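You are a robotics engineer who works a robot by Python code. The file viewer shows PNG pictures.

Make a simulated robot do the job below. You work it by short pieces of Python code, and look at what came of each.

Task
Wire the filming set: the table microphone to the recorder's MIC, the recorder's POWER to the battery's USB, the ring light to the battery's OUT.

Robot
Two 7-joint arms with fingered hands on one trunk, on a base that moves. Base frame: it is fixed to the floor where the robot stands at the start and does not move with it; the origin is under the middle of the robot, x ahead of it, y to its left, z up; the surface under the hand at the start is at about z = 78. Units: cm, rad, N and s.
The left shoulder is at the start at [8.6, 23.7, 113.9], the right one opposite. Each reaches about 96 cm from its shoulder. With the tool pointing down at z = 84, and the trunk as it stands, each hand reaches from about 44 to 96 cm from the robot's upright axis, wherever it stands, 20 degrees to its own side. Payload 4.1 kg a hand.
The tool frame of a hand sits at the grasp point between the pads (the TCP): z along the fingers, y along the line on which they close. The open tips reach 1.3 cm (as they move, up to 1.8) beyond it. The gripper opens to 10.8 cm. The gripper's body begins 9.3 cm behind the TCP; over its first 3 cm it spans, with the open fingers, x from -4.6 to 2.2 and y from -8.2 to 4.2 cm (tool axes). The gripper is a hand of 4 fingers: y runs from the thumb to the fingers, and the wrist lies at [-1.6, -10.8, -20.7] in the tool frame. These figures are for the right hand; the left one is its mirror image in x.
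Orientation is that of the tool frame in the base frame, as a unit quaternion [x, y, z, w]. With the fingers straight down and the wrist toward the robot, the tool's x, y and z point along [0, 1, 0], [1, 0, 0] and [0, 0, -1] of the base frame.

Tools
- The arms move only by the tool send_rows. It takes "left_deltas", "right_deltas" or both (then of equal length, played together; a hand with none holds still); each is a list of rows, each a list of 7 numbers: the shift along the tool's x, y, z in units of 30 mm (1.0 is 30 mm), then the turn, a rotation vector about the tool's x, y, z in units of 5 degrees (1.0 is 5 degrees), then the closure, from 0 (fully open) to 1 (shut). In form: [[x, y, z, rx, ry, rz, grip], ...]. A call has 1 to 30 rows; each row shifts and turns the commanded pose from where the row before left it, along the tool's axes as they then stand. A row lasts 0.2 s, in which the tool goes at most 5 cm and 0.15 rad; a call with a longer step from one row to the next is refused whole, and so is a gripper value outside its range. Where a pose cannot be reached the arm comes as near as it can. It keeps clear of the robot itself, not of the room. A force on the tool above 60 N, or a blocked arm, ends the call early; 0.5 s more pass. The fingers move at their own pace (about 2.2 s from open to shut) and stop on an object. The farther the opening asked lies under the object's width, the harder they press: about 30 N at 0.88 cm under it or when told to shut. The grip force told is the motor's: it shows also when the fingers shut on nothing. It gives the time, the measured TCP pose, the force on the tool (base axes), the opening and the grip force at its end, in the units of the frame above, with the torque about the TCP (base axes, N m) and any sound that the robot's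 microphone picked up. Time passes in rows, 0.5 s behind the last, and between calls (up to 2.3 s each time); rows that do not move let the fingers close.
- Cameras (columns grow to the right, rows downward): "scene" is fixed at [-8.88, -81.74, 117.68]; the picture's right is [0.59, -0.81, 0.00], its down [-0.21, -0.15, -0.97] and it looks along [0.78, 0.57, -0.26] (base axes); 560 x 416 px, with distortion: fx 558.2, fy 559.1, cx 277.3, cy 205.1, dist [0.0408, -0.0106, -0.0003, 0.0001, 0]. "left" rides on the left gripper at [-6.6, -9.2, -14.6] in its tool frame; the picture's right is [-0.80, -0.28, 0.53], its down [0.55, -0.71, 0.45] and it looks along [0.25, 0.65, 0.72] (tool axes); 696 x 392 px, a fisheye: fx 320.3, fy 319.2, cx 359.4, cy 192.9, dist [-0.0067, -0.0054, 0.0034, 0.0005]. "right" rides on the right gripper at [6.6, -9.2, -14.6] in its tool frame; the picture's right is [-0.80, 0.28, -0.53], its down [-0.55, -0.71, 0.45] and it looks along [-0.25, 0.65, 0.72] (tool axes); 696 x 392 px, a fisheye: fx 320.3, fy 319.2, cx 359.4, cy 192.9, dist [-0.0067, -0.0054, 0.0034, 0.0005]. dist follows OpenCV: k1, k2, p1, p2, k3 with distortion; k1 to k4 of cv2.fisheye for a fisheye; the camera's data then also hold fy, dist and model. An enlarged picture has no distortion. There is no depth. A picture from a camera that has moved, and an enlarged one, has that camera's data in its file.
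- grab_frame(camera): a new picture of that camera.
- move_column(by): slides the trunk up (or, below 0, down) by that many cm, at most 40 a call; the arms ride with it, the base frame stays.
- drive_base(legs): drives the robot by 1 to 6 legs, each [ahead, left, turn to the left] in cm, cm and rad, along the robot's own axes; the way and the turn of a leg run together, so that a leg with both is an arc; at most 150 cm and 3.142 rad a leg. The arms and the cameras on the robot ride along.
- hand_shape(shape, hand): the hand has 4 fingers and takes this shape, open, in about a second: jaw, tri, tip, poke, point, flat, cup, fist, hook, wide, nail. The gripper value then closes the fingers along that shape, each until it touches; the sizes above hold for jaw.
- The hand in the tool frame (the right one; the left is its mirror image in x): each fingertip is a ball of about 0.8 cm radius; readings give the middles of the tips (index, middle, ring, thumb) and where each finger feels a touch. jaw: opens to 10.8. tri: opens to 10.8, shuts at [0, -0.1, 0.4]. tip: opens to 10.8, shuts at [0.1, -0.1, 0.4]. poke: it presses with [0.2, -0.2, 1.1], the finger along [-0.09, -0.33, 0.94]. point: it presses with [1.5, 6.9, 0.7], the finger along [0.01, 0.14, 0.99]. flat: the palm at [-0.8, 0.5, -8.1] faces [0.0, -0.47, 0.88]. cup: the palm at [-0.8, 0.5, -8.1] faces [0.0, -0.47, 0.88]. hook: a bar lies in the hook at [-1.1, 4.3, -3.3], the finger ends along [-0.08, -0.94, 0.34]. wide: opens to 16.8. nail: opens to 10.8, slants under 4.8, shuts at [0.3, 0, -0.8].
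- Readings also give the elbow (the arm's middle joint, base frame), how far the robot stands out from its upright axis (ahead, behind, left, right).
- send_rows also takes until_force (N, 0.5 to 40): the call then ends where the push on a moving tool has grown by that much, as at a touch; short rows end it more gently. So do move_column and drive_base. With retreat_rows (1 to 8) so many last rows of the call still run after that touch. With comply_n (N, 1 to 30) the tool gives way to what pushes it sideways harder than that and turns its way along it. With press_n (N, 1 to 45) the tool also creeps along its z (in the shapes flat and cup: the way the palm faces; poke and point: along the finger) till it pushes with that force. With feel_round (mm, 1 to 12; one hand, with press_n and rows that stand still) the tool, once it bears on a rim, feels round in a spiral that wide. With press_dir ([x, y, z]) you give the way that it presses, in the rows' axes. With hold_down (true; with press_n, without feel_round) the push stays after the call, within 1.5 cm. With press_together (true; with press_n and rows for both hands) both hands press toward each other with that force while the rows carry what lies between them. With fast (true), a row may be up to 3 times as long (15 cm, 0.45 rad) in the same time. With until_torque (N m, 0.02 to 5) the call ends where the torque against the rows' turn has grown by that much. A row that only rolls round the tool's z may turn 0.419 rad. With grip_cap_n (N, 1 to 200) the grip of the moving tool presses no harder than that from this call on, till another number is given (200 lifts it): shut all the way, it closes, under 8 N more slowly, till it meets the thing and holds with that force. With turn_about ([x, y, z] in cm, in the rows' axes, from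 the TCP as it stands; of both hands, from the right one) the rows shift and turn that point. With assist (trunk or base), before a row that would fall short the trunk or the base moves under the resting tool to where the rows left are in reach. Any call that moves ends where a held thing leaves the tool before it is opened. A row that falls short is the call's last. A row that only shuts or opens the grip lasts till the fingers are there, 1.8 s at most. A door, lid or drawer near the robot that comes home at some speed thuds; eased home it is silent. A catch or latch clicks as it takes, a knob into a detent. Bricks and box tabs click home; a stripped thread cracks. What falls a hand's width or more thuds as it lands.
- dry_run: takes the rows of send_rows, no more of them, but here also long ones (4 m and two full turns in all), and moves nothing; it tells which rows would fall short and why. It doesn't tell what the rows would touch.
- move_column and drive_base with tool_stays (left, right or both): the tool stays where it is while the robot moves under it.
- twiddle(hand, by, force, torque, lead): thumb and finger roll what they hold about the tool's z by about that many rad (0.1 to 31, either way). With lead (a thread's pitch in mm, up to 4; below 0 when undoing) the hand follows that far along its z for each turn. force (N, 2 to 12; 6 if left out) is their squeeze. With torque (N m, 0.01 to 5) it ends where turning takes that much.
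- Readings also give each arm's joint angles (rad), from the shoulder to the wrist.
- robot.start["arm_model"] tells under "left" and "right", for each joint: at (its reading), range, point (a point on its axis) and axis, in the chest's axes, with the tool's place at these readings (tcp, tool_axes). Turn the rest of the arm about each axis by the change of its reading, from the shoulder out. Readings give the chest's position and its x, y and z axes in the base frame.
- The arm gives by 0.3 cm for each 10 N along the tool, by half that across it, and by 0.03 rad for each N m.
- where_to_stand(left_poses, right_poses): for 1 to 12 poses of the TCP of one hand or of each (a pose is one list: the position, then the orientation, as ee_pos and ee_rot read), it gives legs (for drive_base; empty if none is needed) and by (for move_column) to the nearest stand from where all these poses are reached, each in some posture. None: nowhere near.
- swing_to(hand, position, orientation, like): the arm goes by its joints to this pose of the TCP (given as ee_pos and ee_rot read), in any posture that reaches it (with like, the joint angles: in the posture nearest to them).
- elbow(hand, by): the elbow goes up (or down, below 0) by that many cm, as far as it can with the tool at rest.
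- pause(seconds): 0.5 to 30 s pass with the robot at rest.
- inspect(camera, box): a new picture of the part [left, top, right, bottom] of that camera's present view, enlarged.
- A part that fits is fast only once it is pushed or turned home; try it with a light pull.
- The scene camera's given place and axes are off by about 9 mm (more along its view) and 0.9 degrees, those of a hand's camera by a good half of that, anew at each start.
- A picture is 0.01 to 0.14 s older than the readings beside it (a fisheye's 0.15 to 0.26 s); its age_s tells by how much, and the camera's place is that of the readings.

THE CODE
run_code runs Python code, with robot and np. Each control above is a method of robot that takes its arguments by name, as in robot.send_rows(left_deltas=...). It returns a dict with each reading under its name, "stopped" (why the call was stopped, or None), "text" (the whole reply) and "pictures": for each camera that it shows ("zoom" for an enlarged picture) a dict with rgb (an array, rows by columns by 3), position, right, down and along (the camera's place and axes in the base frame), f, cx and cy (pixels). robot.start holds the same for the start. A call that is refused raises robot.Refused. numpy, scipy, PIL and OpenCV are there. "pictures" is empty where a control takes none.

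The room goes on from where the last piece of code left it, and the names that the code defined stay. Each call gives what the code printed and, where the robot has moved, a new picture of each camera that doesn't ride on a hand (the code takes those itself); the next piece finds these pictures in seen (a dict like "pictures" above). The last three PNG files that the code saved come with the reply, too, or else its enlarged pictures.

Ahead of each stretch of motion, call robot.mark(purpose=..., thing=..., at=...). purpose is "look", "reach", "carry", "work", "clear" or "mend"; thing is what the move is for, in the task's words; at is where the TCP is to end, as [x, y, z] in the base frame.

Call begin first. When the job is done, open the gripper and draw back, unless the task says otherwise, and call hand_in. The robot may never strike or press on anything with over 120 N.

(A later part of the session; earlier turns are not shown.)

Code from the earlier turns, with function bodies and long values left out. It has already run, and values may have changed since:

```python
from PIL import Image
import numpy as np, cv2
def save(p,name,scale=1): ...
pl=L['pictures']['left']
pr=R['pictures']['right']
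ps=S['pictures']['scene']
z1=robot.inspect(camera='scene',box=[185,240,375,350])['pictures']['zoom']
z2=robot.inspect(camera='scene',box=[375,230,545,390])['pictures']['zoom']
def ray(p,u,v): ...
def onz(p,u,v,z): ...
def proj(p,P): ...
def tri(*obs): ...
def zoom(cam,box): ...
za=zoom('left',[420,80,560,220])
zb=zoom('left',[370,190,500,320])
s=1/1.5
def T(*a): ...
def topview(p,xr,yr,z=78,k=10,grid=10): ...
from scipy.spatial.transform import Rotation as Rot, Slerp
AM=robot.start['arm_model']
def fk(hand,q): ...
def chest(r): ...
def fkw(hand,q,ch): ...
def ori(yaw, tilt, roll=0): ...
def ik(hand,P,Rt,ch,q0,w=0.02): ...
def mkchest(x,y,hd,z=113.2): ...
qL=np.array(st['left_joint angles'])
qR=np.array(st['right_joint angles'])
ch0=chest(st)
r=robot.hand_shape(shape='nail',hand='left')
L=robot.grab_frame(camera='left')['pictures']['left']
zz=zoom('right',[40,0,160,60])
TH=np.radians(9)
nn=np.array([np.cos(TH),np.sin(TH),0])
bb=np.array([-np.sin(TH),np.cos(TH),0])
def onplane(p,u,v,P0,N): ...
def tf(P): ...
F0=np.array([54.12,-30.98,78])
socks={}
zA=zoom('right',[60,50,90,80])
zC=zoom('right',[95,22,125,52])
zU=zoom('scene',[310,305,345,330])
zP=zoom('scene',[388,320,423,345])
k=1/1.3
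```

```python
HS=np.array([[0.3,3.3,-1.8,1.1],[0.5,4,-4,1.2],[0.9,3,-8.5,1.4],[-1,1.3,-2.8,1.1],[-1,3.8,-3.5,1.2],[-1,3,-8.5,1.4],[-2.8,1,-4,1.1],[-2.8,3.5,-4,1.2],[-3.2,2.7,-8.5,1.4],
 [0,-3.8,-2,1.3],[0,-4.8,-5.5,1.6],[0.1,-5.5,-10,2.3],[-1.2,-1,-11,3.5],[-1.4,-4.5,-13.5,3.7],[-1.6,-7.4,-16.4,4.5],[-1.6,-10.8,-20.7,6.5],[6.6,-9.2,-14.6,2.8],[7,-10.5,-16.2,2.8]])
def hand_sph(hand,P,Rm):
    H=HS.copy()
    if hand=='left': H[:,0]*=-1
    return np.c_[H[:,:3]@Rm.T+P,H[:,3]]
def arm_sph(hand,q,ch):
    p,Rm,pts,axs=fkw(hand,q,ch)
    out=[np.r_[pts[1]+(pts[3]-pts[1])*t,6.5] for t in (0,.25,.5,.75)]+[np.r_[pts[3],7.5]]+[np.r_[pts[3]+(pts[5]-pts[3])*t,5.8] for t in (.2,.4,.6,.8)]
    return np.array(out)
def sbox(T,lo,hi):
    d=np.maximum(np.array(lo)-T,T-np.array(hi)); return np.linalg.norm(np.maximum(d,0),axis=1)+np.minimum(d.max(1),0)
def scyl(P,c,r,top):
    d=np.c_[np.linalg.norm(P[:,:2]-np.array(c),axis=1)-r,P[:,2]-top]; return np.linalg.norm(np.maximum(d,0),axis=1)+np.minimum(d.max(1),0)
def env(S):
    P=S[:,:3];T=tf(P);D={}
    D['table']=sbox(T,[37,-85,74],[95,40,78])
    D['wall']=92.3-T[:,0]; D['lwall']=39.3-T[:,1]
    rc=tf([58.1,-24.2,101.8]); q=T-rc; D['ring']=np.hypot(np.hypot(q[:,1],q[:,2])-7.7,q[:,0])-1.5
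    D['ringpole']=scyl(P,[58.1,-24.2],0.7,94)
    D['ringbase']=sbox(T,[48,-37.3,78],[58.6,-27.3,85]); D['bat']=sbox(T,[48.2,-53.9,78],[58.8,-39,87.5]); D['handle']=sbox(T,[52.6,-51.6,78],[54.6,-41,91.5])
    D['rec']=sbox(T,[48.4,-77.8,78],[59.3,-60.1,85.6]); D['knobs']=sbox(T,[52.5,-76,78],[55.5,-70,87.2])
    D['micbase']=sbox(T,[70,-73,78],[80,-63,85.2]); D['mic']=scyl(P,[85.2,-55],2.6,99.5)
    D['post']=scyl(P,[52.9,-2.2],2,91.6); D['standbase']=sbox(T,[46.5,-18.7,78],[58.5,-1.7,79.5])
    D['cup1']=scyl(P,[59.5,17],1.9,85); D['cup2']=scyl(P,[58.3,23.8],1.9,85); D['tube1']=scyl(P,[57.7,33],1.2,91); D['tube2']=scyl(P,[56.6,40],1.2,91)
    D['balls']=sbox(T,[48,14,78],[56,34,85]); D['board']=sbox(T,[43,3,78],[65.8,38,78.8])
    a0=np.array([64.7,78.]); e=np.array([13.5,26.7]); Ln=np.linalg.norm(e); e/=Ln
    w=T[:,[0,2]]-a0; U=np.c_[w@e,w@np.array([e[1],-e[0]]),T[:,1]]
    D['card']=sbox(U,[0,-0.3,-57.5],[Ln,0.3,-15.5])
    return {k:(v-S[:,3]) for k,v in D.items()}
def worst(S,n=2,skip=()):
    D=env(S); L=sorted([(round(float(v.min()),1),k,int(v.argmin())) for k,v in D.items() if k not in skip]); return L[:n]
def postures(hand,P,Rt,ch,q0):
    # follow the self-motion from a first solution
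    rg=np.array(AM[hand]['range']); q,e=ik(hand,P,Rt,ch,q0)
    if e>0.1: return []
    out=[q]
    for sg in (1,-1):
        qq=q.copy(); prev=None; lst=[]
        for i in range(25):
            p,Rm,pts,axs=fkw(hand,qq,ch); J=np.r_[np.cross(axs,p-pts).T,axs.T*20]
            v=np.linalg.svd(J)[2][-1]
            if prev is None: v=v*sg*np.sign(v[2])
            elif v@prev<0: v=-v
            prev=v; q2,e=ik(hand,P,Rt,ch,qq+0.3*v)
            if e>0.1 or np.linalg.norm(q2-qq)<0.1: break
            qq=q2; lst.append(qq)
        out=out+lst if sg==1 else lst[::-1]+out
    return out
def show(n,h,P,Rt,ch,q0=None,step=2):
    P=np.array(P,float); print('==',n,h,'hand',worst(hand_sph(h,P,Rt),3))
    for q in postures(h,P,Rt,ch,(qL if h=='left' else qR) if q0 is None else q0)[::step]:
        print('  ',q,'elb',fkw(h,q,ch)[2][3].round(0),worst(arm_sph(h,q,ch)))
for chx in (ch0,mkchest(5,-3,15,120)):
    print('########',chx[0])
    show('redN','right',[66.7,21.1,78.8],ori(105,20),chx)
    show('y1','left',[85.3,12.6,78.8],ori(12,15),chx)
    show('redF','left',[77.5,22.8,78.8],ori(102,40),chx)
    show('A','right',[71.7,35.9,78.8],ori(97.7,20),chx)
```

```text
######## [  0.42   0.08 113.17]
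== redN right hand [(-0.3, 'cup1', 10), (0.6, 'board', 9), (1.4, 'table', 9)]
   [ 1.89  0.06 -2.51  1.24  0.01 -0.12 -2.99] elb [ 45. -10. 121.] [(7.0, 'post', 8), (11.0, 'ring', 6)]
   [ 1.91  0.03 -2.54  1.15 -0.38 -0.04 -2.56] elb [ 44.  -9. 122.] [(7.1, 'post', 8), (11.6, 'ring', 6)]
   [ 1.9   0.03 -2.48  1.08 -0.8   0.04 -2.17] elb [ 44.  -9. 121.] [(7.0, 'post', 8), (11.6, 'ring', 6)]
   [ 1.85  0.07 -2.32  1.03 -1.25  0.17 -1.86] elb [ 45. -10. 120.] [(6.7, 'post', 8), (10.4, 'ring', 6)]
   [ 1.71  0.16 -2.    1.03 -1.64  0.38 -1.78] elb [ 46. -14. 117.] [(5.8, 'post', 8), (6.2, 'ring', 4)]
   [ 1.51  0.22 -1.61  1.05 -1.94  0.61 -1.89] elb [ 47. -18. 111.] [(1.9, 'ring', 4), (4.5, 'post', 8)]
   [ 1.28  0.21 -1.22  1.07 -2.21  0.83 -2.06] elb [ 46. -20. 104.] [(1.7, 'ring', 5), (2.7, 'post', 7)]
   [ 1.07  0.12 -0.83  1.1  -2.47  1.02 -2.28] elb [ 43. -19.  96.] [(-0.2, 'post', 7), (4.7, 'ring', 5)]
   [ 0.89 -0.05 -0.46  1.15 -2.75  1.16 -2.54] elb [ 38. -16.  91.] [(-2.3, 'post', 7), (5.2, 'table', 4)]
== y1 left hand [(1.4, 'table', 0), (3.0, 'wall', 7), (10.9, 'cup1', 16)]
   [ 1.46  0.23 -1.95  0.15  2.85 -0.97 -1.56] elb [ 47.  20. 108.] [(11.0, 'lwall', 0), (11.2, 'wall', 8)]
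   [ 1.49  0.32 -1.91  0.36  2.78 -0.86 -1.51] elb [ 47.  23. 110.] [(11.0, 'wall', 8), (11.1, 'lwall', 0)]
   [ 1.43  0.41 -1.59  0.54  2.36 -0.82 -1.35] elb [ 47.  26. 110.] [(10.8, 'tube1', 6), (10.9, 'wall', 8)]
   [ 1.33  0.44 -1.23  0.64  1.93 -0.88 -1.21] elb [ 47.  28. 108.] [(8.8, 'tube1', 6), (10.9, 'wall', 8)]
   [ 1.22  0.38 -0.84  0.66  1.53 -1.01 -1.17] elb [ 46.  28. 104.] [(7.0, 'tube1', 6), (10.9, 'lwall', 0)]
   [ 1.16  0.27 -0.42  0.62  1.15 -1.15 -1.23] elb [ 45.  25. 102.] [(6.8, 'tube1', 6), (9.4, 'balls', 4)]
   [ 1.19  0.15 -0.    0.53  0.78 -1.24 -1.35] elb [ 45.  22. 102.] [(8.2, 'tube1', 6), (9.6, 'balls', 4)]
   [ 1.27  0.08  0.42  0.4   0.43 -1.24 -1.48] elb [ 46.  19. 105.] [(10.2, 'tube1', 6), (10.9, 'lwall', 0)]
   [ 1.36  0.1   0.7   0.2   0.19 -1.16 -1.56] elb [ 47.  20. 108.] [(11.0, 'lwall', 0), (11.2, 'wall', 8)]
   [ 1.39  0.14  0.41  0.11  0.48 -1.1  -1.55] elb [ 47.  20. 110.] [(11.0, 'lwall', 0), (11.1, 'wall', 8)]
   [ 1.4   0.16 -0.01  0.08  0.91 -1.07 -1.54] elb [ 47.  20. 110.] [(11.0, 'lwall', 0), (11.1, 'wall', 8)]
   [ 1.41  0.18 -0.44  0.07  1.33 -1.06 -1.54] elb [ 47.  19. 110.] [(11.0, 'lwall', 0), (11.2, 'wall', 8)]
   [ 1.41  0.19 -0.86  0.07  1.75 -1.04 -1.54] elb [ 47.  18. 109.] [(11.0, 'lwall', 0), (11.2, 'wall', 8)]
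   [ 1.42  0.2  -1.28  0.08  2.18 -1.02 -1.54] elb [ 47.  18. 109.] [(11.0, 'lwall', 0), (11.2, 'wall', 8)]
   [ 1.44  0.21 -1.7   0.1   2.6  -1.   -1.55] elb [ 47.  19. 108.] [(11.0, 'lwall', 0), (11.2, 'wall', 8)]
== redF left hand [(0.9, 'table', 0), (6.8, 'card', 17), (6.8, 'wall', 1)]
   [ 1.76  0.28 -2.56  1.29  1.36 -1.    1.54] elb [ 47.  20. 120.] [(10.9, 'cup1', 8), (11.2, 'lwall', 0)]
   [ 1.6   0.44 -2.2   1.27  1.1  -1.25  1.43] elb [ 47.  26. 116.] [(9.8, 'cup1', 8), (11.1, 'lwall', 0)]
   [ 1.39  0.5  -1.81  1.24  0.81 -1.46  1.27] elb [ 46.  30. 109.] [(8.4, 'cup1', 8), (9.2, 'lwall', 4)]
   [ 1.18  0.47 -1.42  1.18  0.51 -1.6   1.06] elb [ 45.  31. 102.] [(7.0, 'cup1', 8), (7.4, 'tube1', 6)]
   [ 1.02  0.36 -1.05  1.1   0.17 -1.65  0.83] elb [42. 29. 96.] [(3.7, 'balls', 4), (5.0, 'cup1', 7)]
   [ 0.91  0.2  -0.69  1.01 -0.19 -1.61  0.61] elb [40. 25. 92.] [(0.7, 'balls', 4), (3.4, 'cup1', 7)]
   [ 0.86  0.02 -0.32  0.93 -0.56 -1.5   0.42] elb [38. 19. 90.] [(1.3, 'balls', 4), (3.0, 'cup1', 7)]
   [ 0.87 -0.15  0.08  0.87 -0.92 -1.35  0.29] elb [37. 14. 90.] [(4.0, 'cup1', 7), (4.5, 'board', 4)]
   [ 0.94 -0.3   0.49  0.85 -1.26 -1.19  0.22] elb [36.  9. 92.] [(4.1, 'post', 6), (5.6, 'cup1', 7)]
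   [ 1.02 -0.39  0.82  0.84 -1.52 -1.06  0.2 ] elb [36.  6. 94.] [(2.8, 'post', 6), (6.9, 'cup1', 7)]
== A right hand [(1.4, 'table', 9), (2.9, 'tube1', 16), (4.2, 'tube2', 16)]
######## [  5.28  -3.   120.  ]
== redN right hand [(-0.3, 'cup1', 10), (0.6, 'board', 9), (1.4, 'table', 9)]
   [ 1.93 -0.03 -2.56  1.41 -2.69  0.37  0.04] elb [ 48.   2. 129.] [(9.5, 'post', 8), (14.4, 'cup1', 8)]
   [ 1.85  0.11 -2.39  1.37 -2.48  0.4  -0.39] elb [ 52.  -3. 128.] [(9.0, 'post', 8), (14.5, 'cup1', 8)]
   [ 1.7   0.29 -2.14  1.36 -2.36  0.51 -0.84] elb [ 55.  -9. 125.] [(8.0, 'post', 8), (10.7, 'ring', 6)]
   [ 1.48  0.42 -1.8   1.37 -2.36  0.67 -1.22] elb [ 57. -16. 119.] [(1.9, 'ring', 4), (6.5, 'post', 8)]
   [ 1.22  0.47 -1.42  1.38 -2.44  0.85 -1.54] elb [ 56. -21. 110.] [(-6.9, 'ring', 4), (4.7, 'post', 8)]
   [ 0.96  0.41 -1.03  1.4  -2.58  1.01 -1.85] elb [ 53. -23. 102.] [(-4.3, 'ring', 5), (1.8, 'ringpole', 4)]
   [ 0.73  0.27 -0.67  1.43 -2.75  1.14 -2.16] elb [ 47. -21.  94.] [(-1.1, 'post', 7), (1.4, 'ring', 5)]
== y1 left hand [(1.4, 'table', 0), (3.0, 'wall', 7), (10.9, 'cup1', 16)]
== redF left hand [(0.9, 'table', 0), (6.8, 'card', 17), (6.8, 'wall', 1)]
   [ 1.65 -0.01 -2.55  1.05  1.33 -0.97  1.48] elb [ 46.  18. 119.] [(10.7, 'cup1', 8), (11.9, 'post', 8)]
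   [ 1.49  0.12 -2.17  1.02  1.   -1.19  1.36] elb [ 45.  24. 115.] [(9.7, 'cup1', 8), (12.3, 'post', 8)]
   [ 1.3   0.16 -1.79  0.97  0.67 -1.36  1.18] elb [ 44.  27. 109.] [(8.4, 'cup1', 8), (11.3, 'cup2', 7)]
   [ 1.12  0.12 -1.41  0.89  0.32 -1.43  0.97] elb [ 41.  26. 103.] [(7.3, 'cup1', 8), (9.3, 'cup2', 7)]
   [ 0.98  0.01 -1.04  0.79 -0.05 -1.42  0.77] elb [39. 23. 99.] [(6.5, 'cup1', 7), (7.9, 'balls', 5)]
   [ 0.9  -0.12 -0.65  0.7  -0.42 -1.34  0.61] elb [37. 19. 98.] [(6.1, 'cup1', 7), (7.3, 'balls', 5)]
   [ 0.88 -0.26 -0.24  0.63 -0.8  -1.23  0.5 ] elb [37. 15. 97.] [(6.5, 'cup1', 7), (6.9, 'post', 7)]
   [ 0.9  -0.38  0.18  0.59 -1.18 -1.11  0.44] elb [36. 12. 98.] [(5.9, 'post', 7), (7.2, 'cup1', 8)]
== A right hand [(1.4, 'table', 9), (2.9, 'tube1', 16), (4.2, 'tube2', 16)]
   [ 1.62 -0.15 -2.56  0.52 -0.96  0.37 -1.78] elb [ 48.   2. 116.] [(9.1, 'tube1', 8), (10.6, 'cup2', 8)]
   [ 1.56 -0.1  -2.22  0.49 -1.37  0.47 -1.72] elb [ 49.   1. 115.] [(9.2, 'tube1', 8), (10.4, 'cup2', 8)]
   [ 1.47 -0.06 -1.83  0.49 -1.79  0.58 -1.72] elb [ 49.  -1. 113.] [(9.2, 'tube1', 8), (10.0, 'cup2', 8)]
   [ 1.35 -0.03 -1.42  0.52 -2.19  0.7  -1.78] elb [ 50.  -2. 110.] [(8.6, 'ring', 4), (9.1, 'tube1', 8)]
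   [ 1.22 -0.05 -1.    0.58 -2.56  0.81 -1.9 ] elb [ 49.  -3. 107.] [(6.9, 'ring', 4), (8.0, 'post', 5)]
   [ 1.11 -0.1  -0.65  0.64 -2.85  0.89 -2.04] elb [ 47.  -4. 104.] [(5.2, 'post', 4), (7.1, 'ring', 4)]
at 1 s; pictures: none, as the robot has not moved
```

```python
from scipy.interpolate import CubicSpline, PchipInterpolator
from scipy.spatial.transform import RotationSpline
state=dict(r); grip={'left':0.0,'right':0.0}
def pose(h,r=None):
    r=state if r is None else r
    return np.array(r[h+'_ee_pos'],float),Rot.from_quat(r[h+'_ee_rot']).as_matrix()
def dense(h,wps,start=None):
    P0,R0=pose(h) if start is None else start
    Ps=[P0]+[np.array(w[0],float) for w in wps]; Rs=[R0]
    for w in wps: Rs.append(Rs[-1] if len(w)<2 or w[1] is None else w[1])
    seg=[max(np.linalg.norm(Ps[i+1]-Ps[i]),28*Rot.from_matrix(Rs[i].T@Rs[i+1]).magnitude(),1e-3) for i in range(len(wps))]
    t=np.r_[0,np.cumsum(seg)]; tt=np.linspace(0,t[-1],400)
    P=PchipInterpolator(t,np.array(Ps))(tt) if len(wps)>1 else P0+np.outer(tt/t[-1],Ps[1]-P0)
    R0r=Rot.from_matrix(R0); rv=np.array([(Rot.from_matrix(x)*R0r.inv()).as_rotvec() for x in Rs])
    V=PchipInterpolator(t,rv)(tt) if len(wps)>1 else np.outer(tt/t[-1],rv[1])
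    Rr=Rot.from_rotvec(V)*R0r
    ds=np.maximum(np.linalg.norm(np.diff(P,axis=0),axis=1),28*(Rr[:-1].inv()*Rr[1:]).magnitude())+1e-9
    return np.r_[0,np.cumsum(ds)],P,Rr
def sample(D,n):
    sarr,P,Rr=D
    v=np.minimum(1,np.minimum(np.arange(1,n+1)/2.5,np.arange(n,0,-1)/3.5)); u=np.r_[0,np.cumsum(v)]/v.sum()*sarr[-1]; u[-1]=sarr[-1]
    return np.stack([np.interp(u,sarr,P[:,i]) for i in range(3)],1),Slerp(sarr,Rr)(u)
def torows(P,Rr,g0,g1):
    n=len(P)-1; rows=[]
    for i in range(n):
        d=Rr[i].inv().apply(P[i+1]-P[i])/3; w=(Rr[i].inv()*Rr[i+1]).as_rotvec()/np.radians(5)
        rows.append([float(x) for x in np.r_[d,w,g1]])
    return rows
def plan(left=None,right=None,gl=None,gr=None,v=3.0,n=None):
    Ds={h:dense(h,w) for h,w in (('left',left),('right',right)) if w}
    if n is None: n=int(min(30,max(np.ceil(D[0][-1]/v)+2 for D in Ds.values())))
    out={}
    for h,D in Ds.items():
        P,Rr=sample(D,n); g=(gl if h=='left' else gr); g=grip[h] if g is None else g
        out[h]=dict(P=P,R=Rr,rows=torows(P,Rr,grip[h],g),g=g)
    return out
def simulate(pl_,verbose=True,skip=(),ch=None,every=3):
    ch=chest(state) if ch is None else ch; n=len(next(iter(pl_.values()))['P']); qs={h:np.array(state[h+'_joint angles']) for h in ('left','right')}
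    for i in range(n):
        S={};txt=''
        for h in ('left','right'):
            if h in pl_:
                P,Rm=pl_[h]['P'][i],pl_[h]['R'][i].as_matrix(); qs[h],e=ik(h,P,Rm,ch,qs[h],w=0.2)
            else: (P,Rm),e=pose(h),0
            S[h]=np.r_[hand_sph(h,P,Rm),arm_sph(h,qs[h],ch)]
            if h in pl_: txt+=f" {h[0]} {P.round(0)} e{e:.1f} elb{S[h][len(HS)+4,:3].round(0)} {worst(S[h],2,skip)}"
        d=np.linalg.norm(S['left'][:,None,:3]-S['right'][None,:,:3],axis=2)-S['left'][:,None,3]-S['right'][None,:,3]
        if verbose and (i%every==0 or i==n-1): print(i,txt,'LR',d.min().round(1))
    print('q end',{h:qs[h] for h in pl_})
    return qs
def kw(pl_): return {h+'_deltas':pl_[h]['rows'] for h in pl_}
def brief(r,hs=('left','right')):
    print('t',r['time'],'stopped',r['stopped'],'base',r['robot x, y, heading'],'chest z',r['chest position'][2],'out',r['stands out'])
    for h in hs:
        print(h,'pos',r[h+'_ee_pos'],'rot',r[h+'_ee_rot'],'F',r[h+'_contact_force'],'T',r[h+'_torque'],'w',r[h+'_width'],'gf',r[h+'_finger_force'],'\n   tips',r[h+'_fingertips'][0],r[h+'_fingertips'][3],'elb',r[h+'_elbow'],'q',r[h+'_joint angles'])
    known=('time','left_','right_','trunk travel','robot x','stands out','chest ')
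    for l in r['text'].split('\n'):
        if l and (not l.startswith(known) or 'touch' in l or 'mean' in l): print('  >>',l)
def upd(r,hs=('left','right')):
    global state
    state=dict(r); brief(r,hs); return r
def go(pl_,**k):
    r=robot.send_rows(**kw(pl_),**k)
    for h in pl_: grip[h]=pl_[h]['g']
    upd(r,tuple(pl_))
    for h in pl_:
        P,Rm=pose(h); print('  err',h,(P-pl_[h]['P'][-1]).round(2),np.degrees((Rot.from_matrix(Rm)*pl_[h]['R'][-1].inv()).as_rotvec()).round(2))
    return r
p1=plan(left=[([76,25,112],ori(45,35))],gl=0.72)
simulate(p1); print(robot.dry_run(**kw(p1))['text'])
p2=plan(left=[([76,25,112],ori(45,35))],right=[([58,-6,109],ori(95,5)),([64,10,101],ori(101,12)),([66.7,20,92],ori(105,15))],gl=.72,gr=.72)
simulate(p2); print(robot.dry_run(**kw(p2))['text'])
```

```text
0  l [ 64.  22. 101.] e0.0 elb[38. 41. 96.] [(-2.4, 'lwall', 22), (4.2, 'balls', 22)] LR 22.9
3  l [ 67.  22. 103.] e0.0 elb[39. 42. 99.] [(-3.1, 'lwall', 22), (6.9, 'balls', 22)] LR 23.5
6  l [ 70.  23. 107.] e0.0 elb[ 40.  42. 103.] [(-3.8, 'lwall', 22), (10.6, 'balls', 22)] LR 25.3
9  l [ 74.  24. 110.] e0.0 elb[ 41.  43. 106.] [(-4.2, 'lwall', 22), (11.6, 'wall', 7)] LR 28.1
12  l [ 76.  25. 112.] e0.0 elb[ 41.  43. 108.] [(-4.3, 'lwall', 22), (10.1, 'wall', 7)] LR 30.2
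q end {'left': array([ 1.14,  0.79, -0.51,  1.77,  0.8 , -1.57, -0.14])}
every row is in reach
left fingertips at the last pose, as now bent (base frame): [[80.3, 20.8, 111.9], [74.3, 24.0, 116.5], [74.5, 24.8, 118.4], [72.0, 29.8, 112.4]]
0  l [ 64.  22. 101.] e0.0 elb[38. 41. 96.] [(-2.4, 'lwall', 22), (4.2, 'balls', 22)] r [ 53. -18. 110.] e0.0 elb[ 36. -50. 120.] [(1.9, 'ring', 0), (17.8, 'ringpole', 0)] LR 22.9
3  l [ 66.  22. 102.] e0.0 elb[39. 41. 98.] [(-2.9, 'lwall', 22), (5.8, 'balls', 22)] r [ 56. -12. 110.] e0.0 elb[ 40. -46. 120.] [(4.8, 'ring', 6), (20.2, 'ringpole', 0)] LR 18.2
6  l [ 68.  23. 104.] e0.0 elb[ 40.  42. 100.] [(-3.4, 'lwall', 22), (8.2, 'balls', 22)] r [ 59.  -4. 109.] e0.0 elb[ 44. -40. 118.] [(10.2, 'ring', 6), (16.9, 'card', 0)] LR 11.9
9  l [ 70.  23. 106.] e0.0 elb[ 40.  42. 103.] [(-3.8, 'lwall', 22), (10.5, 'balls', 22)] r [ 62.   3. 105.] e0.0 elb[ 46. -34. 116.] [(6.9, 'ring', 24), (13.4, 'card', 7)] LR 6.0
12  l [ 72.  24. 109.] e0.0 elb[ 41.  43. 105.] [(-4.1, 'lwall', 22), (12.6, 'balls', 22)] r [ 64.  10. 101.] e0.0 elb[ 47. -29. 113.] [(3.4, 'ring', 22), (13.4, 'card', 7)] LR 2.3
15  l [ 75.  25. 111.] e0.0 elb[ 41.  43. 107.] [(-4.3, 'lwall', 22), (11.0, 'wall', 7)] r [66. 17. 95.] e0.0 elb[ 47. -24. 110.] [(1.7, 'ring', 23), (11.2, 'cup1', 9)] LR 3.0
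18  l [ 76.  25. 112.] e0.0 elb[ 41.  43. 108.] [(-4.3, 'lwall', 22), (10.1, 'wall', 7)] r [67. 20. 92.] e0.0 elb[ 47. -21. 108.] [(1.6, 'ring', 22), (7.9, 'cup1', 9)] LR 4.9
q end {'left': array([ 1.15,  0.79, -0.51,  1.77,  0.8 , -1.57, -0.14]), 'right': array([ 1.37,  0.25, -0.97,  1.2 , -2.24,  1.18, -2.15])}
every row is in reach
left fingertips at the last pose, as now bent (base frame): [[80.3, 20.8, 111.9], [74.3, 24.0, 116.5], [74.5, 24.8, 118.4], [72.0, 29.8, 112.4]]
right fingertips at the last pose, as now bent (base frame): [[72.3, 22.6, 92.0], [72.9, 20.8, 91.5], [73.3, 19.0, 91.5], [60.9, 17.9, 91.8]]
at 1 s; pictures: scene
```

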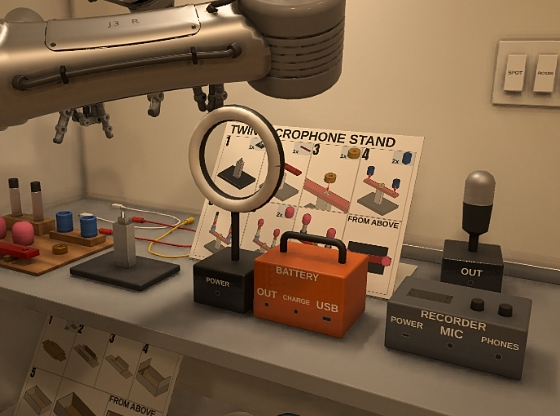

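```python
print(proj(pl,[[85,53,z] for z in (78,90,100,110,120,130,140,160)]))
print(proj(pr,[[85,53,z] for z in (78,90,100,110)]), proj(pr,[[38,40,96],[38,47,78],[50,49,78],[30,46,0],[60,50,78]]))
a=zoom('left',[230,290,350,392]); b=zoom('right',[5,270,65,340]); c=zoom('scene',[0,310,70,416])
save(a,'z1.png',1.3); save(b,'z2.png',1.2); save(c,'z3.png',1.6)
for z in (a,b,c): print(z['rgb'].shape)
```

```text
[[ 258.2   279.34]
 [ 205.16  258.47]
 [ 153.03  235.17]
 [  96.02  206.07]
 [  38.37  172.11]
 [ -15.68  135.42]
 [ -64.15   98.22]
 [-147.     26.72]]
[[  81.61    6.91]
 [  83.78  -37.31]
 [  88.68  -78.89]
 [  97.26 -124.42]] [[-118.91  102.76]
 [ -75.41  152.93]
 [ -35.25  102.72]
 [  34.14  288.97]
 [   0.01   68.85]]
(696, 696, 3)
(696, 696, 3)
(414, 560, 3)
at 1 s; pictures: z1.png, z2.png, z3.png
```

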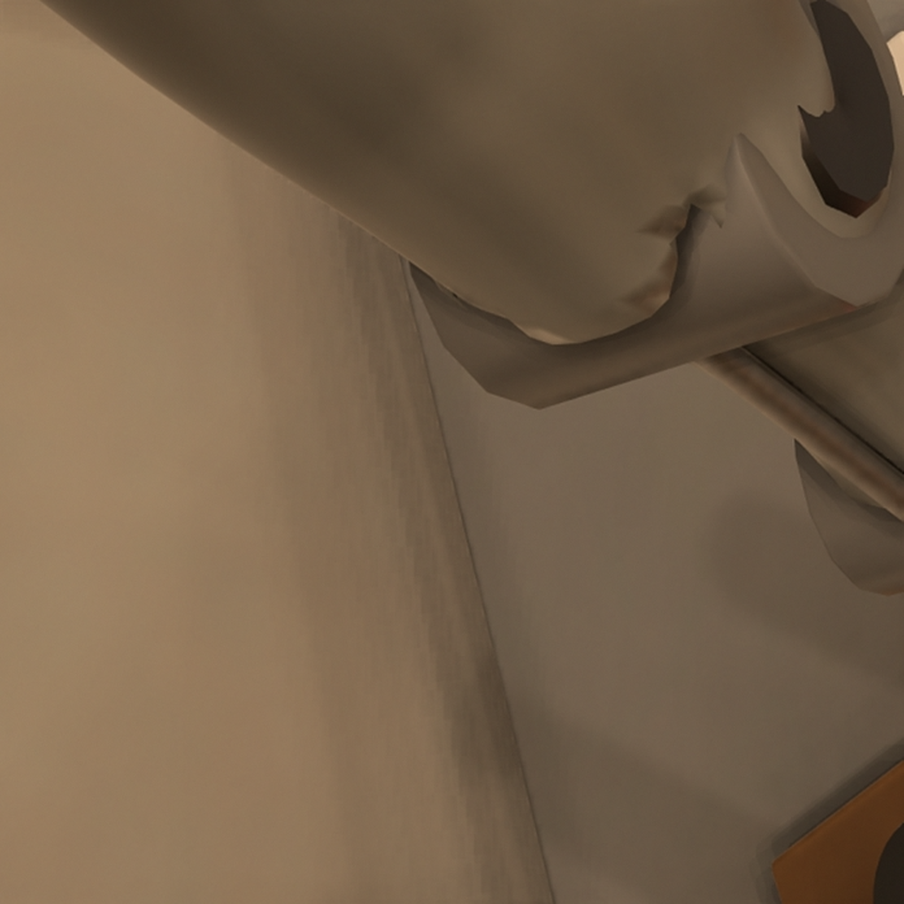

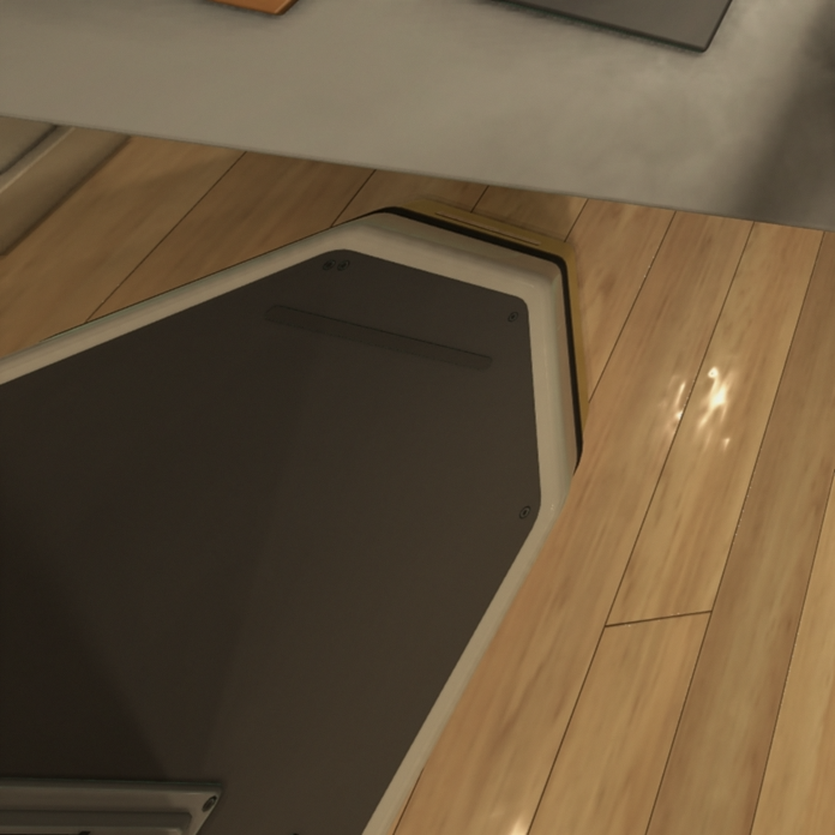

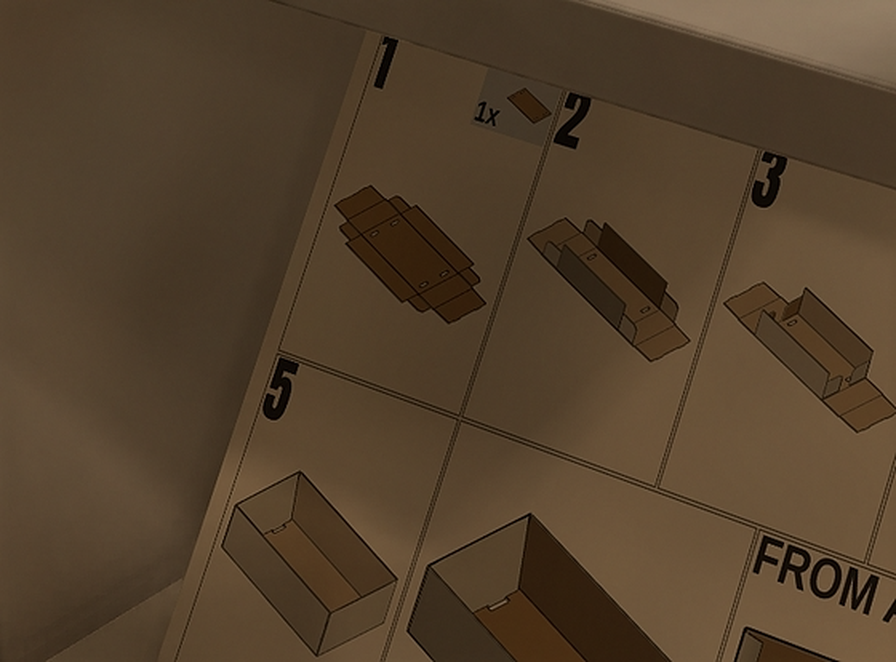

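```python
for W in [([80,16,116],ori(30,35)),([80,18,120],ori(40,30))]:
    p1=plan(left=[([72,18,107],ori(65,18)),W],gl=0.72)
    qs=simulate(p1,every=2)
    PR=np.array([66.7,20.5,89]); RR=ori(105,12)
    SL=np.r_[hand_sph('left',*W),arm_sph('left',qs['left'],ch0)]
    for q in postures('right',PR,RR,ch0,qR):
        m=[];lr=[]
        for t in np.linspace(0,1,15):
            qq=qR+(q-qR)*t; p,Rm,_,_=fkw('right',qq,ch0); S=np.r_[hand_sph('right',p,Rm),arm_sph('right',qq,ch0)]
            m.append(worst(S,1)[0]+(round(t,2),)); lr.append((np.linalg.norm(S[:,None,:3]-SL[None,:,:3],axis=2)-S[:,None,3]-SL[None,:,3]).min())
        print(q,fkw('right',q,ch0)[2][3].round(0),min(m[1:]),np.round(min(lr),1))
```

```text
0  l [ 64.  22. 101.] e0.0 elb[38. 41. 96.] [(-2.4, 'lwall', 22), (4.2, 'balls', 22)] LR 22.9
2  l [ 66.  21. 102.] e0.0 elb[40. 40. 98.] [(-1.5, 'lwall', 22), (6.0, 'balls', 22)] LR 22.0
4  l [ 69.  19. 104.] e0.0 elb[ 42.  39. 102.] [(-0.1, 'lwall', 22), (9.2, 'balls', 22)] LR 21.2
6  l [ 72.  18. 107.] e0.0 elb[ 43.  38. 105.] [(1.1, 'lwall', 22), (11.0, 'tube2', 22)] LR 21.3
8  l [ 75.  17. 110.] e0.0 elb[ 44.  37. 108.] [(1.8, 'lwall', 22), (11.5, 'wall', 7)] LR 22.4
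10  l [ 77.  16. 112.] e0.0 elb[ 45.  37. 110.] [(2.3, 'lwall', 22), (9.9, 'wall', 7)] LR 24.2
12  l [ 79.  16. 115.] e0.0 elb[ 45.  37. 111.] [(2.4, 'lwall', 22), (8.8, 'wall', 7)] LR 26.6
14  l [ 80.  16. 116.] e0.0 elb[ 45.  37. 112.] [(2.4, 'lwall', 22), (8.3, 'wall', 7)] LR 28.0
q end {'left': array([ 1.32,  0.66, -0.55,  1.55,  0.94, -1.48, -0.36])}
[ 2.17  0.05 -2.54  1.23 -0.45  0.15 -2.44] [ 41.  -7. 131.] (1.8, 'cup1', 0, np.float64(0.86)) 7.7
[ 2.14  0.08 -2.48  1.19 -0.67  0.21 -2.27] [ 41.  -8. 130.] (2.3, 'cup1', 0, np.float64(0.79)) 7.7
[ 2.1   0.11 -2.39  1.16 -0.89  0.27 -2.13] [ 42.  -9. 130.] (3.1, 'cup1', 0, np.float64(0.79)) 7.7
[ 2.05  0.14 -2.27  1.13 -1.11  0.36 -2.01] [ 43. -10. 129.] (3.1, 'ring', 7, np.float64(0.07)) 7.7
[ 1.98  0.19 -2.12  1.12 -1.32  0.46 -1.94] [ 44. -12. 127.] (3.0, 'ring', 7, np.float64(0.07)) 7.7
[ 1.9   0.23 -1.95  1.12 -1.51  0.58 -1.91] [ 45. -14. 125.] (3.0, 'ring', 7, np.float64(0.07)) 7.2
[ 1.8   0.26 -1.77  1.12 -1.68  0.7  -1.91] [ 46. -16. 122.] (3.0, 'ring', 7, np.float64(0.07)) 6.8
[ 1.69  0.28 -1.58  1.13 -1.84  0.83 -1.94] [ 47. -18. 119.] (2.9, 'ring', 7, np.float64(0.07)) 6.6
[ 1.58  0.27 -1.38  1.14 -1.99  0.95 -2.  ] [ 47. -19. 115.] (3.0, 'ring', 7, np.float64(0.07)) 6.6
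[ 1.47  0.25 -1.19  1.15 -2.14  1.07 -2.07] [ 47. -19. 111.] (1.7, 'ring', 22, np.float64(0.93)) 6.6
[ 1.36  0.21 -1.01  1.17 -2.28  1.18 -2.15] [ 47. -19. 107.] (1.1, 'ring', 23, np.float64(0.86)) 6.7
[ 1.26  0.15 -0.82  1.18 -2.43  1.27 -2.25] [ 45. -19. 103.] (0.6, 'ring', 24, np.float64(0.71)) 6.7
[ 1.17  0.07 -0.65  1.21 -2.59  1.36 -2.36] [ 44. -17. 100.] (0.2, 'ring', 24, np.float64(0.71)) 6.8
[ 1.09 -0.02 -0.48  1.23 -2.75  1.43 -2.48] [ 42. -15.  97.] (0.3, 'ring', 24, np.float64(0.71)) 6.8
[ 1.04 -0.09 -0.37  1.25 -2.85  1.47 -2.57] [ 40. -13.  95.] (0.5, 'ring', 24, np.float64(0.64)) 6.8
0  l [ 64.  22. 101.] e0.0 elb[38. 41. 96.] [(-2.4, 'lwall', 22), (4.2, 'balls', 22)] LR 22.9
2  l [ 66.  21. 101.] e0.0 elb[39. 40. 98.] [(-1.6, 'lwall', 22), (5.6, 'balls', 22)] LR 21.9
4  l [ 69.  19. 104.] e0.0 elb[ 42.  39. 101.] [(-0.1, 'lwall', 22), (8.7, 'balls', 22)] LR 20.9
6  l [ 72.  18. 107.] e0.0 elb[ 43.  38. 105.] [(1.0, 'lwall', 22), (10.9, 'tube2', 22)] LR 21.2
8  l [ 75.  18. 111.] e0.0 elb[ 44.  37. 108.] [(1.8, 'lwall', 22), (10.9, 'wall', 7)] LR 23.1
10  l [ 78.  18. 116.] e0.0 elb[ 45.  37. 112.] [(2.8, 'lwall', 22), (8.7, 'wall', 7)] LR 25.6
12  l [ 80.  18. 119.] e0.0 elb[ 46.  36. 115.] [(3.7, 'lwall', 22), (7.4, 'wall', 7)] LR 27.8
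13  l [ 80.  18. 120.] e0.0 elb[ 46.  35. 116.] [(3.9, 'lwall', 22), (7.1, 'wall', 7)] LR 28.3
q end {'left': array([ 1.42,  0.65, -0.53,  1.43,  0.93, -1.58, -0.25])}
[ 2.17  0.05 -2.54  1.23 -0.45  0.15 -2.44] [ 41.  -7. 131.] (1.8, 'cup1', 0, np.float64(0.86)) 8.7
[ 2.14  0.08 -2.48  1.19 -0.67  0.21 -2.27] [ 41.  -8. 130.] (2.3, 'cup1', 0, np.float64(0.79)) 9.1
[ 2.1   0.11 -2.39  1.16 -0.89  0.27 -2.13] [ 42.  -9. 130.] (3.1, 'cup1', 0, np.float64(0.79)) 9.5
[ 2.05  0.14 -2.27  1.13 -1.11  0.36 -2.01] [ 43. -10. 129.] (3.1, 'ring', 7, np.float64(0.07)) 9.6
[ 1.98  0.19 -2.12  1.12 -1.32  0.46 -1.94] [ 44. -12. 127.] (3.0, 'ring', 7, np.float64(0.07)) 9.6
[ 1.9   0.23 -1.95  1.12 -1.51  0.58 -1.91] [ 45. -14. 125.] (3.0, 'ring', 7, np.float64(0.07)) 9.6
[ 1.8   0.26 -1.77  1.12 -1.68  0.7  -1.91] [ 46. -16. 122.] (3.0, 'ring', 7, np.float64(0.07)) 9.6
[ 1.69  0.28 -1.58  1.13 -1.84  0.83 -1.94] [ 47. -18. 119.] (2.9, 'ring', 7, np.float64(0.07)) 9.6
[ 1.58  0.27 -1.38  1.14 -1.99  0.95 -2.  ] [ 47. -19. 115.] (3.0, 'ring', 7, np.float64(0.07)) 9.6
[ 1.47  0.25 -1.19  1.15 -2.14  1.07 -2.07] [ 47. -19. 111.] (1.7, 'ring', 22, np.float64(0.93)) 9.6
[ 1.36  0.21 -1.01  1.17 -2.28  1.18 -2.15] [ 47. -19. 107.] (1.1, 'ring', 23, np.float64(0.86)) 9.6
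[ 1.26  0.15 -0.82  1.18 -2.43  1.27 -2.25] [ 45. -19. 103.] (0.6, 'ring', 24, np.float64(0.71)) 9.6
[ 1.17  0.07 -0.65  1.21 -2.59  1.36 -2.36] [ 44. -17. 100.] (0.2, 'ring', 24, np.float64(0.71)) 9.6
[ 1.09 -0.02 -0.48  1.23 -2.75  1.43 -2.48] [ 42. -15.  97.] (0.3, 'ring', 24, np.float64(0.71)) 9.6
[ 1.04 -0.09 -0.37  1.25 -2.85  1.47 -2.57] [ 40. -13.  95.] (0.5, 'ring', 24, np.float64(0.64)) 9.6
at 1 s; pictures: none, as the robot has not moved
```

```python
robot.mark(purpose='reach',thing='ring light lead (its end lies over the microphone lead)',at=[79,17,115])
p1=plan(left=[([72,17.5,106.5],ori(65,18)),([79,17,115],ori(35,33))],gl=0.76,v=2.5)
simulate(p1,every=4)
r=go(p1)
L1=robot.grab_frame(camera='left')['pictures']['left']; save(L1,'l0.png',2)
zz=zoom('scene',[60,20,200,125]); save(zz,'z1.png',1.5)
```

```text
0  l [ 64.  22. 101.] e0.0 elb[38. 41. 96.] [(-2.4, 'lwall', 22), (4.2, 'balls', 22)] LR 22.9
4  l [ 68.  19. 103.] e0.0 elb[ 41.  39. 101.] [(-0.0, 'lwall', 22), (8.3, 'balls', 22)] LR 20.9
8  l [ 73.  17. 108.] e0.0 elb[ 44.  38. 106.] [(1.5, 'lwall', 22), (11.6, 'tube2', 22)] LR 21.6
12  l [ 77.  17. 113.] e0.0 elb[ 45.  37. 110.] [(1.8, 'lwall', 22), (9.6, 'wall', 7)] LR 25.1
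15  l [ 79.  17. 115.] e0.0 elb[ 45.  38. 111.] [(1.7, 'lwall', 22), (8.7, 'wall', 7)] LR 27.2
q end {'left': array([ 1.3 ,  0.67, -0.55,  1.59,  0.9 , -1.52, -0.26])}
t 1.9 stopped stopped in row 3 (left hand): the arm was blocked; the commanded pose is now the measured one base [0.14, 0.21, 0.005] chest z 113.14 out [71.0, 28.9, 48.6, 57.9]
left pos [64.3, 21.16, 101.07] rot [0.714, 0.7, 0.006, -0.008] F [-0.7, -0.7, 0.2] T [0.02, -0.03, 0.01] w 6.31 gf 0.2 
   tips [0.02, 3.4, -0.31] [0.59, -4.55, 0.29] elb [38.72, 40.63, 96.48] q [0.869, 0.623, -0.363, 2.103, 0.66, -2.002, 0.827]
  >> left joints allow a turn about the tool's z of: [3.84, -1.92]
  >> the left forearm leant on something, up to 27 N
  >> stops so far: 1
  >> stopped in row 3 (left hand): the arm was blocked; the commanded pose is now the measured one
  err left [-14.7    4.16 -13.93] [-29.08  15.7   52.48]
at 3 s; pictures: scene, l0.png, z1.png
```

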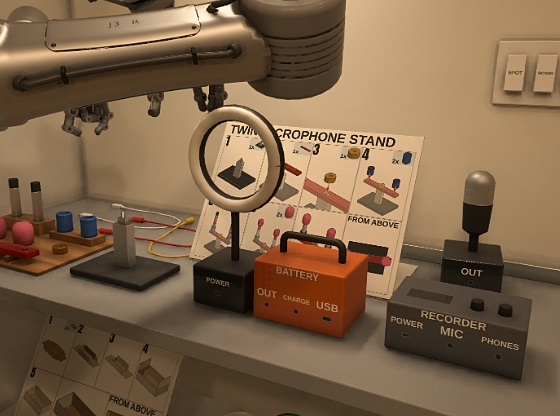

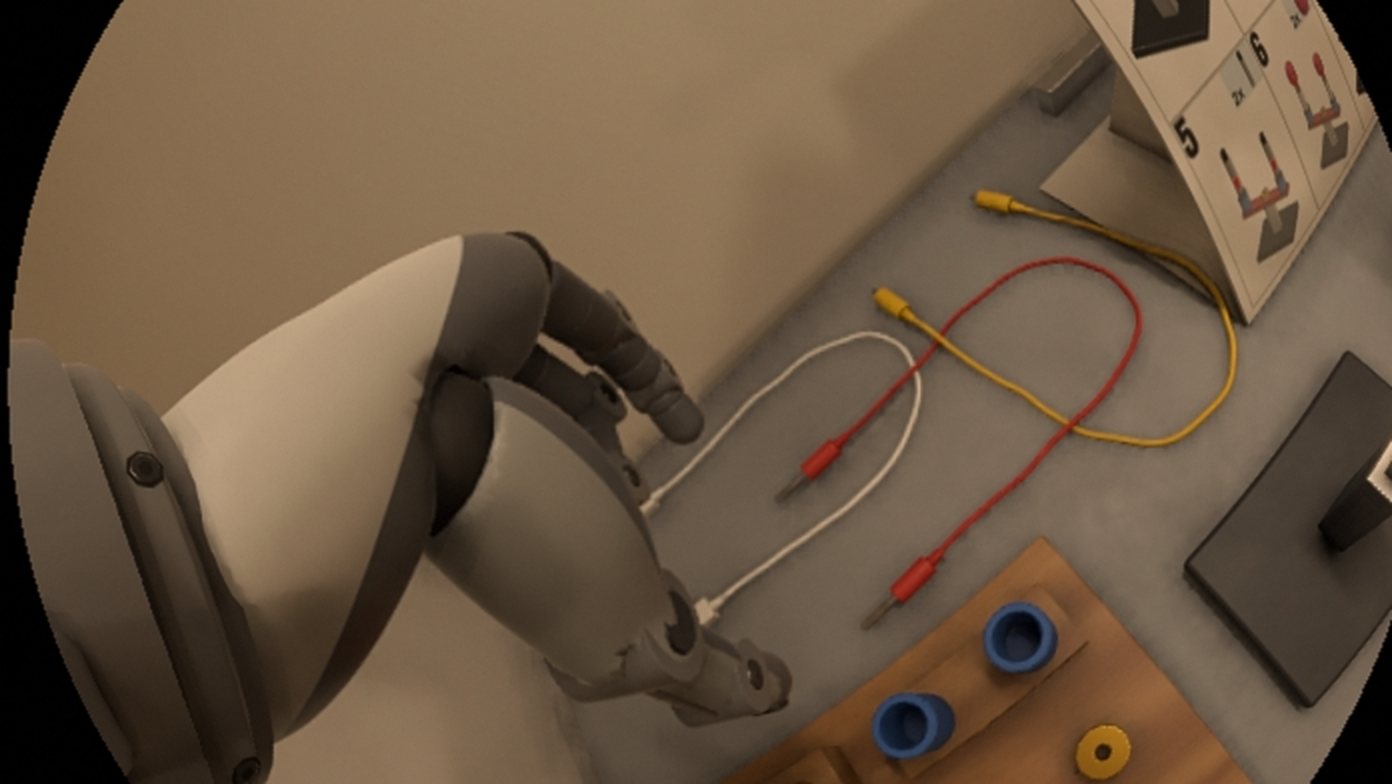

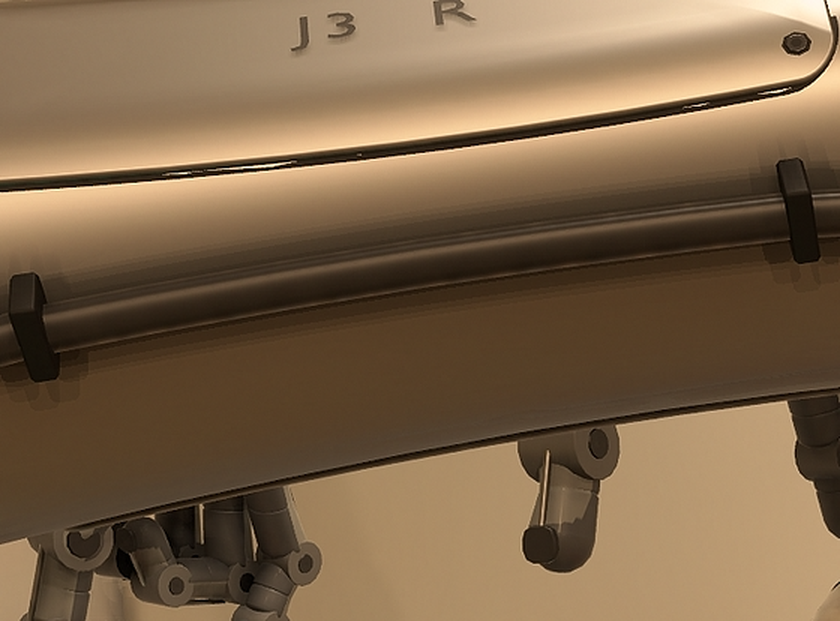

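```python
robot.mark(purpose='mend',thing='left elbow clear of the side wall',at=[68.3,14.2,101.1])
r=upd(robot.drive_base(legs=[[4,-7,0]],tool_stays='right'))
```

```text
t 5.1 stopped None base [4.08, -6.7, -0.004] chest z 113.13 out [70.5, 28.9, 48.6, 51.8]
left pos [68.27, 14.29, 100.99] rot [0.714, 0.7, 0.006, -0.008] F [-1.3, 0.9, -0.1] T [-0.01, 0.01, -0.01] w 2.64 gf 0.1 
   tips [-0.19, 2.06, -0.81] [-0.02, -2.19, -0.92] elb [42.3, 33.85, 96.82] q [0.869, 0.623, -0.363, 2.103, 0.66, -2.0, 0.826]
right pos [53.34, -17.52, 110.11] rot [0.708, 0.707, -0.001, -0.001] F [-0.1, 0.6, -0.7] T [0.0, -0.01, -0.04] w 10.81 gf 0.1 
   tips [0.93, 6.08, 0.44] [-0.78, -6.14, 0.23] elb [44.76, -50.93, 122.19] q [1.515, 0.963, -0.77, 2.126, -1.833, 1.866, -1.78]
  >> stops so far: 1
at 5 s; pictures: scene
```

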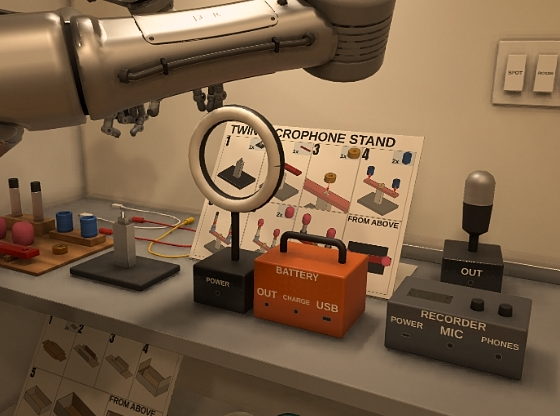

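```python
import inspect as _i
_env0=env
def env(S):
    D=_env0(S); D['lwall']=41.5-tf(S[:,:3])[:,1]-S[:,3]; return D
L2=robot.grab_frame(camera='left')['pictures']['left']; save(L2,'l0.png',2)
R2=robot.grab_frame(camera='right')['pictures']['right']
P,Rm=pose('left'); print(proj(R2,P))
zz=zoom('right',[80,0,200,80]); 
def draw(z,pts,col=(0,255,0),scale=1.5,im=None,rad=3):
    if im is None: im=cv2.resize(np.asarray(z['rgb']),None,fx=scale,fy=scale,interpolation=cv2.INTER_CUBIC)
    for u,v in proj(z,pts):
        if np.isfinite(u) and abs(u)<1e4 and abs(v)<1e4: cv2.circle(im,(int(round((u+.5)*scale-.5)),int(round((v+.5)*scale-.5))),rad,col,1)
    return im
tips=np.array(state['left_fingertips'])@Rm.T+P
Image.fromarray(draw(zz,tips)).save('z1.png')
zs=zoom('scene',[85,85,165,145]); Image.fromarray(draw(zs,tips)).save('z2.png')
print(state['left_fingertips'])
```

```text
[[134.48  17.93]]
[[-0.19, 2.06, -0.81], [0.99, -0.38, -4.96], [2.73, -0.68, -5.87], [-0.02, -2.19, -0.92]]
at 5 s; pictures: l0.png, z1.png, z2.png
```

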